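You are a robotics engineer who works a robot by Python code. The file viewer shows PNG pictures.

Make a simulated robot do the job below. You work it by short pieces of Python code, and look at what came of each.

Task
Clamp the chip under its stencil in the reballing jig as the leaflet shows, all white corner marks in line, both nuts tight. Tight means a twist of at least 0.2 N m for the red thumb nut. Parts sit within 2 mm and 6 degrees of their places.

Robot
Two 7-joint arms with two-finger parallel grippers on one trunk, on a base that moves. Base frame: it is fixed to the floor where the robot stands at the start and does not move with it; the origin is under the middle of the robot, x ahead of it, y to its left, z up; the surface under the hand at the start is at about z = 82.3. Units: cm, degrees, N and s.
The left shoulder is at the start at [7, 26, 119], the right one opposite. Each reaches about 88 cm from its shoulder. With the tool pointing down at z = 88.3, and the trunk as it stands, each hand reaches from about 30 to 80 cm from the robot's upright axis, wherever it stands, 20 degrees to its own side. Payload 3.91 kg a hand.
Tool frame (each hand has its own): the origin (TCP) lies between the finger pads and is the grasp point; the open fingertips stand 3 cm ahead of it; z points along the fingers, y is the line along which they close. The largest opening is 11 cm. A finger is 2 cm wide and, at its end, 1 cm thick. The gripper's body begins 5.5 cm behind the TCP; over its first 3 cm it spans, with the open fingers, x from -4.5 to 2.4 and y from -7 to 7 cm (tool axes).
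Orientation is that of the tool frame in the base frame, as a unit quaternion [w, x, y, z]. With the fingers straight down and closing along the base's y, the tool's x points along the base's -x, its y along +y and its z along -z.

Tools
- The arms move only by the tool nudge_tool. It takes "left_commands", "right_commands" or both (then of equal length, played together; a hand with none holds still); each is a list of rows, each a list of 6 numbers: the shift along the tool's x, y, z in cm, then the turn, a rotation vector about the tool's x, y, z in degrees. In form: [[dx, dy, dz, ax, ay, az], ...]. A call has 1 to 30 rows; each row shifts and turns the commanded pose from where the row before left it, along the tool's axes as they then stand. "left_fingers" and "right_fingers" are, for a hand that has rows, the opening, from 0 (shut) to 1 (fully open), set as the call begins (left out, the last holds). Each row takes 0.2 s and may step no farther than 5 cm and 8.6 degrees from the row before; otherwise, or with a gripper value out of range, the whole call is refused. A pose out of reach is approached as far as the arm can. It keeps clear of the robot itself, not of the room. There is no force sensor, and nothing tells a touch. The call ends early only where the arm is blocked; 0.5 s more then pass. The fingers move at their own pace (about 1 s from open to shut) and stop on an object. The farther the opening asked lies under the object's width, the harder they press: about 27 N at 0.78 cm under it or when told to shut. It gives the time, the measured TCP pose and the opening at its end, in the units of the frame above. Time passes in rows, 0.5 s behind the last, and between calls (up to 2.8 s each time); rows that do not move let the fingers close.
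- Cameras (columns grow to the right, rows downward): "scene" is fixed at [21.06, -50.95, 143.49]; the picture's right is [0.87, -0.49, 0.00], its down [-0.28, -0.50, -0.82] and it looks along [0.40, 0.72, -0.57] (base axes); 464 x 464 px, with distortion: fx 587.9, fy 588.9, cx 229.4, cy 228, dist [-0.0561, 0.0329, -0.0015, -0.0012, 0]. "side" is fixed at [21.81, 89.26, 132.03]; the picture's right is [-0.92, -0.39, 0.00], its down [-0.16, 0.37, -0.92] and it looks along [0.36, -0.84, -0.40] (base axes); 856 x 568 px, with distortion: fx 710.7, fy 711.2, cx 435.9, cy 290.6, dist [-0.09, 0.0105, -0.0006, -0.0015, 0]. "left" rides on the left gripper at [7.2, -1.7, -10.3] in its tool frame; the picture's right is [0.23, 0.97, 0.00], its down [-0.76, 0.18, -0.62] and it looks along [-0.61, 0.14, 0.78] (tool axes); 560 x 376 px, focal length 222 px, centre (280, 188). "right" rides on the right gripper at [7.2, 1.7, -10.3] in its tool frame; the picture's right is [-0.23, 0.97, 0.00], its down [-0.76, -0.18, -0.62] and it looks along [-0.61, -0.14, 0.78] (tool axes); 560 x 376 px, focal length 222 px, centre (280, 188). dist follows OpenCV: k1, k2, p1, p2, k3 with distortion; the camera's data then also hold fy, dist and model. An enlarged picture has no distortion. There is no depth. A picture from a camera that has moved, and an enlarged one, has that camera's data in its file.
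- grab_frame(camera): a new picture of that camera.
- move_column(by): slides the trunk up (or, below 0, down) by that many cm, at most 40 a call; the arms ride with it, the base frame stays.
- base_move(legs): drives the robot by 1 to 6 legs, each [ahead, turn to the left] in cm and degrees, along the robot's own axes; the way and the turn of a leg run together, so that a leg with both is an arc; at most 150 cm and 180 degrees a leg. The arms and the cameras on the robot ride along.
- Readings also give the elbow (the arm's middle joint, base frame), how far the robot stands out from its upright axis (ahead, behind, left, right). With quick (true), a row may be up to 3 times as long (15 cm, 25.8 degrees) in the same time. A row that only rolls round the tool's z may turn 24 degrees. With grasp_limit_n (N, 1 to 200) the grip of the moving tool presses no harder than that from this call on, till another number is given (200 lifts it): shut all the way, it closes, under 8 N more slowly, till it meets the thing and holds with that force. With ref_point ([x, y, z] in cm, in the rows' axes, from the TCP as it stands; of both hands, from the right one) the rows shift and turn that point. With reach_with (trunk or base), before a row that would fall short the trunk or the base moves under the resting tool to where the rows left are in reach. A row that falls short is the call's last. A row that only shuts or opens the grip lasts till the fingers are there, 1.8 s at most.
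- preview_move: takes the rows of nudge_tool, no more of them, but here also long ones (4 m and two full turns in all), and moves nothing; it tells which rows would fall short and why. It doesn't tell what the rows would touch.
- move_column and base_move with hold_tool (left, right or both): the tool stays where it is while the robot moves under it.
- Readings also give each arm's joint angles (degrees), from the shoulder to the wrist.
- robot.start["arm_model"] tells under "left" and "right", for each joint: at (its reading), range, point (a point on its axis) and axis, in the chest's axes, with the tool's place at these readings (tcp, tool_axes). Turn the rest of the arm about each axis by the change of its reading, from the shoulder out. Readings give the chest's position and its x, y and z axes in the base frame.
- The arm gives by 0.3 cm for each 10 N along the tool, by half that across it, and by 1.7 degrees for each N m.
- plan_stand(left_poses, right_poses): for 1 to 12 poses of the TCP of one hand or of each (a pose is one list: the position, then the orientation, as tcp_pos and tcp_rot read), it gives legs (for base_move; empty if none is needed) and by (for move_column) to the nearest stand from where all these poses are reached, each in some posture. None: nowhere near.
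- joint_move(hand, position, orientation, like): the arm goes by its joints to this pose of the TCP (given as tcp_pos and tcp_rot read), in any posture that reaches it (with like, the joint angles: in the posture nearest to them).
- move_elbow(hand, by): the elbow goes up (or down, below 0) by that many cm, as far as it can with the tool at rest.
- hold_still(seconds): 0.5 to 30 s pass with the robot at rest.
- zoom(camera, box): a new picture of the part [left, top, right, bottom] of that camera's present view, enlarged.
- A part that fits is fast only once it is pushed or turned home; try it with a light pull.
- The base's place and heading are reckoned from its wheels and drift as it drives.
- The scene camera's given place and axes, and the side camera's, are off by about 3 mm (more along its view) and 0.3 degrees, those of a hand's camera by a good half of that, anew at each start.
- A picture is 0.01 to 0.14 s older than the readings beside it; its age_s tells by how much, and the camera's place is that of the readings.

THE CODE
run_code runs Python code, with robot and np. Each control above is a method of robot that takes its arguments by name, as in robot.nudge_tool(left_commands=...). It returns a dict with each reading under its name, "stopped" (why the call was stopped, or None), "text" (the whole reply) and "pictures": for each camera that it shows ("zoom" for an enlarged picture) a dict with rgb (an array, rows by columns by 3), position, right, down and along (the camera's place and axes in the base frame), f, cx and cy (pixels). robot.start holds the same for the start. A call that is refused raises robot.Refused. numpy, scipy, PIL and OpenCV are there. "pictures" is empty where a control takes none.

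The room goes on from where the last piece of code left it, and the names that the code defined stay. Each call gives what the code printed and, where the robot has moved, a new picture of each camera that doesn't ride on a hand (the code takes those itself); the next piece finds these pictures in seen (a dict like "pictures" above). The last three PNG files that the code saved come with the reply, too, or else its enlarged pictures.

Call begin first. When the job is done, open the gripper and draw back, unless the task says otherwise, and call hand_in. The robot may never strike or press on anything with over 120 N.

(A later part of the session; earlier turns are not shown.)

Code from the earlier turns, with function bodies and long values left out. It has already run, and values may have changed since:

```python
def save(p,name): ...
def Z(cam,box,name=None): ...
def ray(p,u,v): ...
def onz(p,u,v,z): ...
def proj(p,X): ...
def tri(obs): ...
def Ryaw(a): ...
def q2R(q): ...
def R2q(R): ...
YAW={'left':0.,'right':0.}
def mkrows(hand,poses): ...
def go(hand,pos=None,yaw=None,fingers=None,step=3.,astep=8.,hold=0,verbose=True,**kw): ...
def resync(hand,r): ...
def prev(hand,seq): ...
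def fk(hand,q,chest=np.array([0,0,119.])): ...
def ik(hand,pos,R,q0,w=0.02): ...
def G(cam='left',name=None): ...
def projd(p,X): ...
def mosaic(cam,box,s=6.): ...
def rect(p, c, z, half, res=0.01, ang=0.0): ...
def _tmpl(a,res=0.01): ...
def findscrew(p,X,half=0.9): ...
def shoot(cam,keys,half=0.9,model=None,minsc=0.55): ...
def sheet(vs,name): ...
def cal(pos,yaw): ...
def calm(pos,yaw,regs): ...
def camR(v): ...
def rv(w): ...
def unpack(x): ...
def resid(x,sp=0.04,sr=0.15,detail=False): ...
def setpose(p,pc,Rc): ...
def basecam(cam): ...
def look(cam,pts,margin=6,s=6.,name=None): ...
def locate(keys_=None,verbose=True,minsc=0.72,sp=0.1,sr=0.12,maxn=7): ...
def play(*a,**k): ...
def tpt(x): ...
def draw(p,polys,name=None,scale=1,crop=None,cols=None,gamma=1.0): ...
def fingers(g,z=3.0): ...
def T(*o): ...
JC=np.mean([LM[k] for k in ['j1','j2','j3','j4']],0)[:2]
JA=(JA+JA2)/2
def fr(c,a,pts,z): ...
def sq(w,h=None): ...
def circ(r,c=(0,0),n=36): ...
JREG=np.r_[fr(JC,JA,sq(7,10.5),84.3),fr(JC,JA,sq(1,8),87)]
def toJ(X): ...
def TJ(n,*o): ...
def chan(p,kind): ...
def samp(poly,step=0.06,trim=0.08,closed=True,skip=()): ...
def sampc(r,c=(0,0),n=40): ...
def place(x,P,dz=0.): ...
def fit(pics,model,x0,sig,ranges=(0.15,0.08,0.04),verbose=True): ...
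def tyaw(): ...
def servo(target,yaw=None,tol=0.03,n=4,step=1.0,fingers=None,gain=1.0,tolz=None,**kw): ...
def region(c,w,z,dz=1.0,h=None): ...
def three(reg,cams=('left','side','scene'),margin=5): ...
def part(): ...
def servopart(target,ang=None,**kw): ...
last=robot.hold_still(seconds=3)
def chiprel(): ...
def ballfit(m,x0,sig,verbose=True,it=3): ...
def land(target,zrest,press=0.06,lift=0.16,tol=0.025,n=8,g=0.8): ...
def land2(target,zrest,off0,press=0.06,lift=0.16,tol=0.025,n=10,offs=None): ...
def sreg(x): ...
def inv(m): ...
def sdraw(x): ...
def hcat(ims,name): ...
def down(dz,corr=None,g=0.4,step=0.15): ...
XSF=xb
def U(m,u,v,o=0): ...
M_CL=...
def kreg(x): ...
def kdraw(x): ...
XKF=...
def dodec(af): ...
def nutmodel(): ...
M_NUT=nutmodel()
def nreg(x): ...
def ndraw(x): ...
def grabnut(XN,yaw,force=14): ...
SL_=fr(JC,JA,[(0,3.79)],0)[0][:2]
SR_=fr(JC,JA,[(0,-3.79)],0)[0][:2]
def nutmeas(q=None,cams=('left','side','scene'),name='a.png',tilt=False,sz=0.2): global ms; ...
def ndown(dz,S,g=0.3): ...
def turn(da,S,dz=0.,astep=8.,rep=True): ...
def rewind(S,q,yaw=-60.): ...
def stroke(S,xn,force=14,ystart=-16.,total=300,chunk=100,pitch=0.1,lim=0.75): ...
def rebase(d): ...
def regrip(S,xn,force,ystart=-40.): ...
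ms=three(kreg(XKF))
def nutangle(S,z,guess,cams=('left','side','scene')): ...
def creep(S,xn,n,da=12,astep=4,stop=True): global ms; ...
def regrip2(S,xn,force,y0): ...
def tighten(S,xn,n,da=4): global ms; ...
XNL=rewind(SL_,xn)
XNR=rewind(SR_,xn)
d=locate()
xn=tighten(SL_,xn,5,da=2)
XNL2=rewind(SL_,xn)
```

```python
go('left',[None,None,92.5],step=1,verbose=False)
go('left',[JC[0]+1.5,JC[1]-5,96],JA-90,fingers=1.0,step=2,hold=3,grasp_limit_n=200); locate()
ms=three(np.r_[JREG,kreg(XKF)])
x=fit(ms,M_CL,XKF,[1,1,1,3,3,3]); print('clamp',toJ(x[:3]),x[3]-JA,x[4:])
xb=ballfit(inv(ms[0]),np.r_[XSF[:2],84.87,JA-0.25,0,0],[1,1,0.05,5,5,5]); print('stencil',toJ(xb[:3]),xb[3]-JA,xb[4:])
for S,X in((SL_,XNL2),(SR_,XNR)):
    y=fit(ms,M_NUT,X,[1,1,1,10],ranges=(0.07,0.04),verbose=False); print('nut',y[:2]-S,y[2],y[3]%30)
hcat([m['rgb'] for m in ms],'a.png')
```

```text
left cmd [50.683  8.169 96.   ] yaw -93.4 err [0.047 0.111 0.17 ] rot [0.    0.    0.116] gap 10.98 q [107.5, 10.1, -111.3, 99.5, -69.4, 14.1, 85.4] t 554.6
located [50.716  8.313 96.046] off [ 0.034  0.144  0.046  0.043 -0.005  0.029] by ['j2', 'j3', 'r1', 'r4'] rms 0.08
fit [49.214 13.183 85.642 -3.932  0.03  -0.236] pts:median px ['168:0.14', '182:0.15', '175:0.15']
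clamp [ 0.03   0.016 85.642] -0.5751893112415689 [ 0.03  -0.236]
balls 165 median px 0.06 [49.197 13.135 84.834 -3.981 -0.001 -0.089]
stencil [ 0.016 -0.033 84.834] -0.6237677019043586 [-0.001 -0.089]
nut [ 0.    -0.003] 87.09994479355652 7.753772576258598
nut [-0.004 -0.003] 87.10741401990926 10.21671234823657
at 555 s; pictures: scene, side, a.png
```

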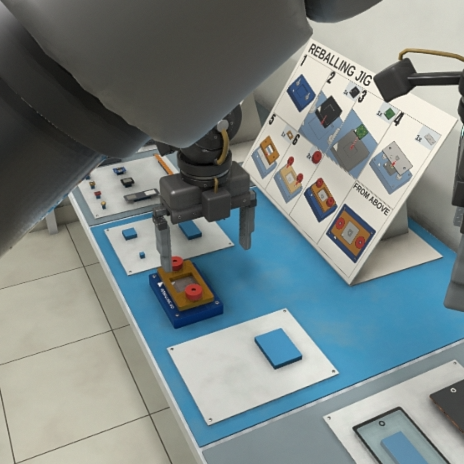

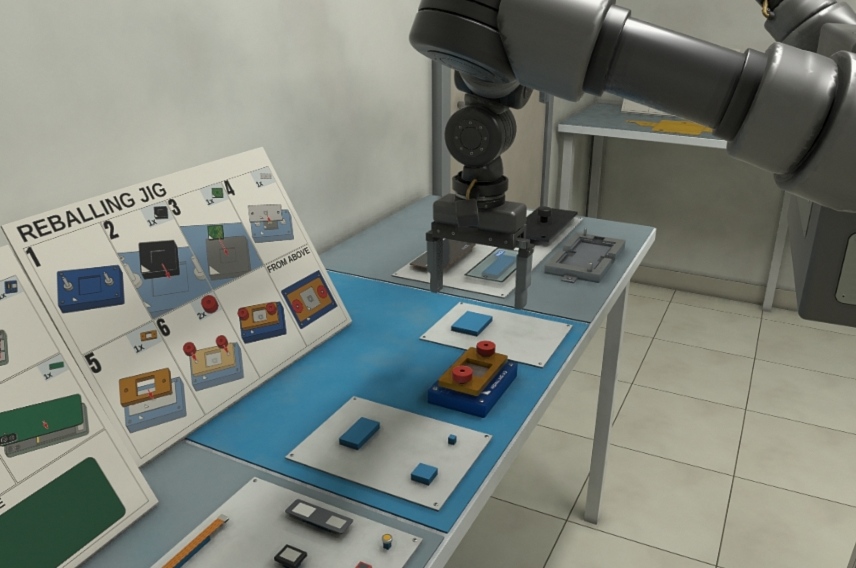

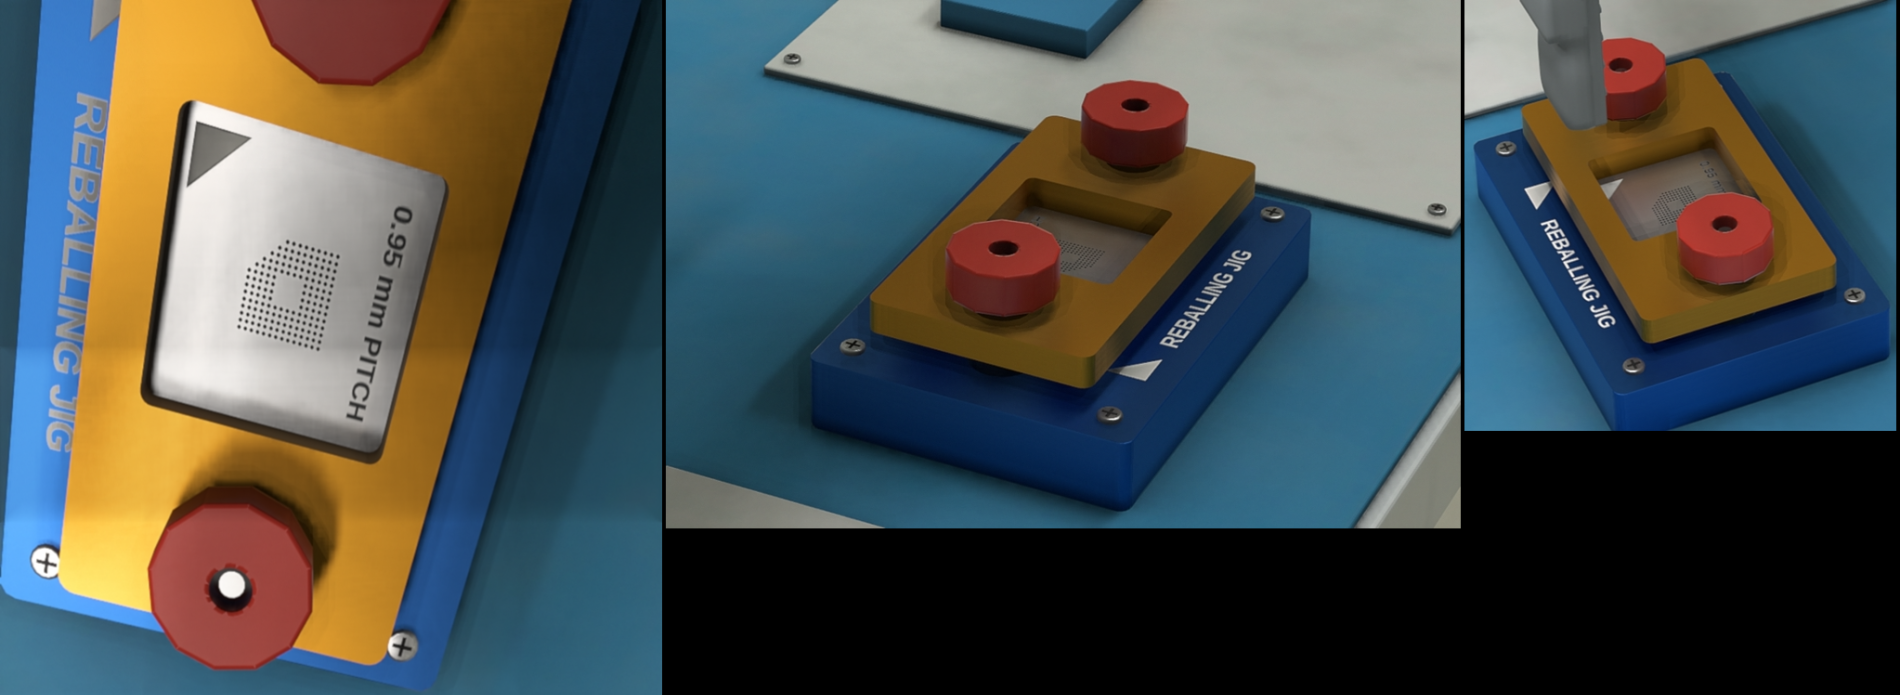

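```python
go('left',[48,18,106],-90,step=3,verbose=False)
go('left',[45,32,112],-90,step=3,hold=1)
r=robot.hold_still(seconds=2); print(r['text'])
ms=three(np.r_[JREG,kreg(XKF)],cams=('side','scene'))
for S,X in((SL_,XNL2),(SR_,XNR)):
    y=fit(ms,M_NUT,X,[1,1,1,10],ranges=(0.07,0.04),verbose=False); print('nut',y[:2]-S,y[2],y[3]%30)
hcat([m['rgb'] for m in ms],'a.png')
```

```text
left cmd [ 45.  32. 112.] yaw -90.0 err [ 0.01  0.07 -0.16] rot [-0.162 -0.162  0.081] gap 10.98 q [140.8, 41.5, -126.7, 118.1, -73.3, 31.8, 69.3] t 558.1
t: 560.1
left_tcp_pos: [44.99, 32.1, 111.83]
left_tcp_rot: [0.002, 0.707, 0.708, 0.001]
left_finger_gap: 10.98
left_joint angles: [140.8, 41.5, -126.6, 118.1, -73.3, 31.7, 69.3]
left_elbow: [27.13, 49.17, 141.39]
right_tcp_pos: [57.66, -26.28, 115.92]
right_tcp_rot: [0.0, 0.423, 0.906, 0.002]
right_finger_gap: 11.02
right_joint angles: [137.7, 17.3, -140.7, 84.0, -62.6, 48.0, -162.2]
right_elbow: [33.46, -35.29, 145.06]
trunk travel left (down, up): [-70.5, 23.5]
robot x, y, heading: [-0.05, -0.06, -0.2]
stands out: [63.9, 28.4, 57.2, 43.4]
chest position: [-0.03, -0.0, 119.56]
chest axes: [[1.0, 0.0, -0.0002], [0.0, 1.0, -0.0001], [0.0002, 0.0001, 1.0]]
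nut [-0.005 -0.003] 87.10191864795279 8.411877820694258
nut [-0.003 -0.011] 87.10774772482553 10.368011529100272
at 560 s; pictures: scene, side, a.png
```

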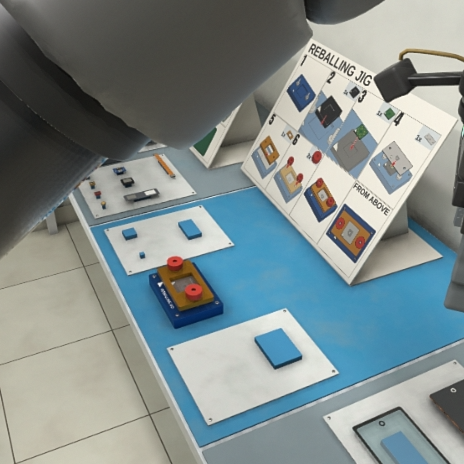

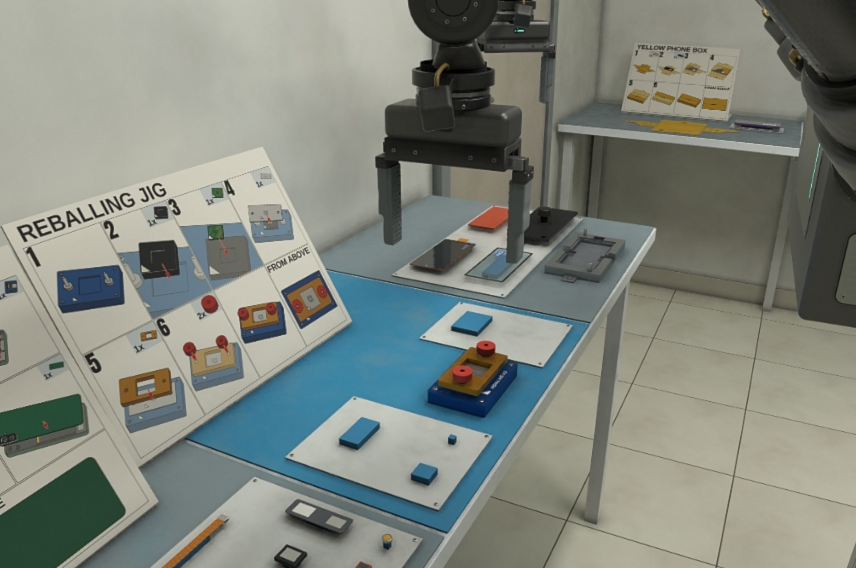

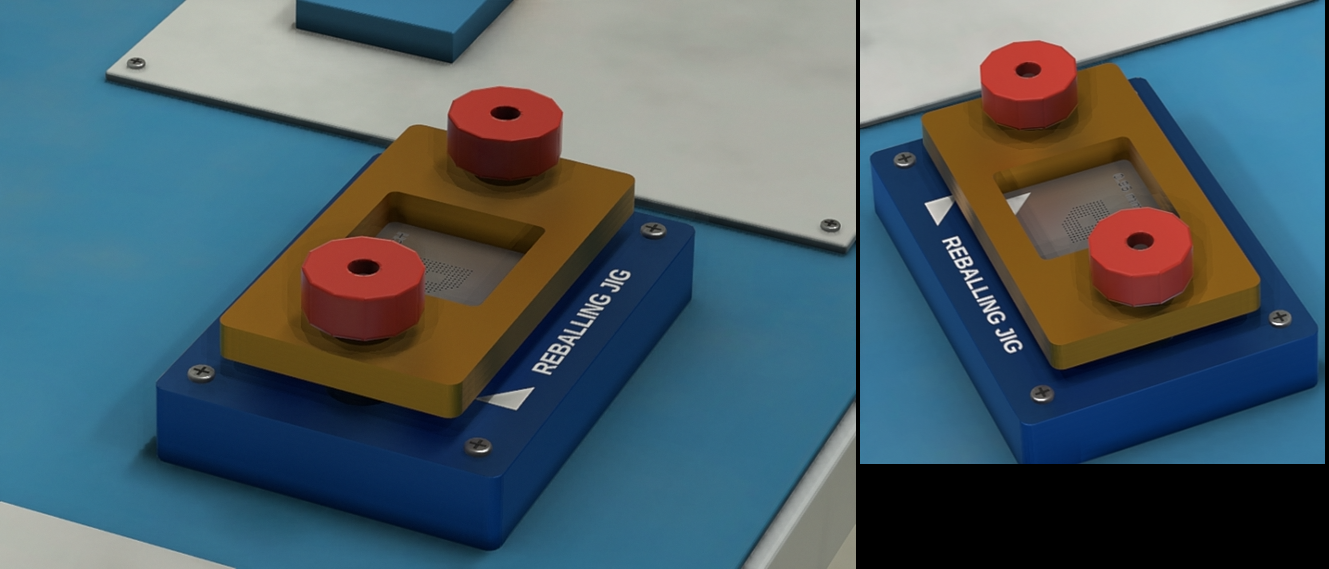

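Request:
hand_in()

```text
Handed in.
```

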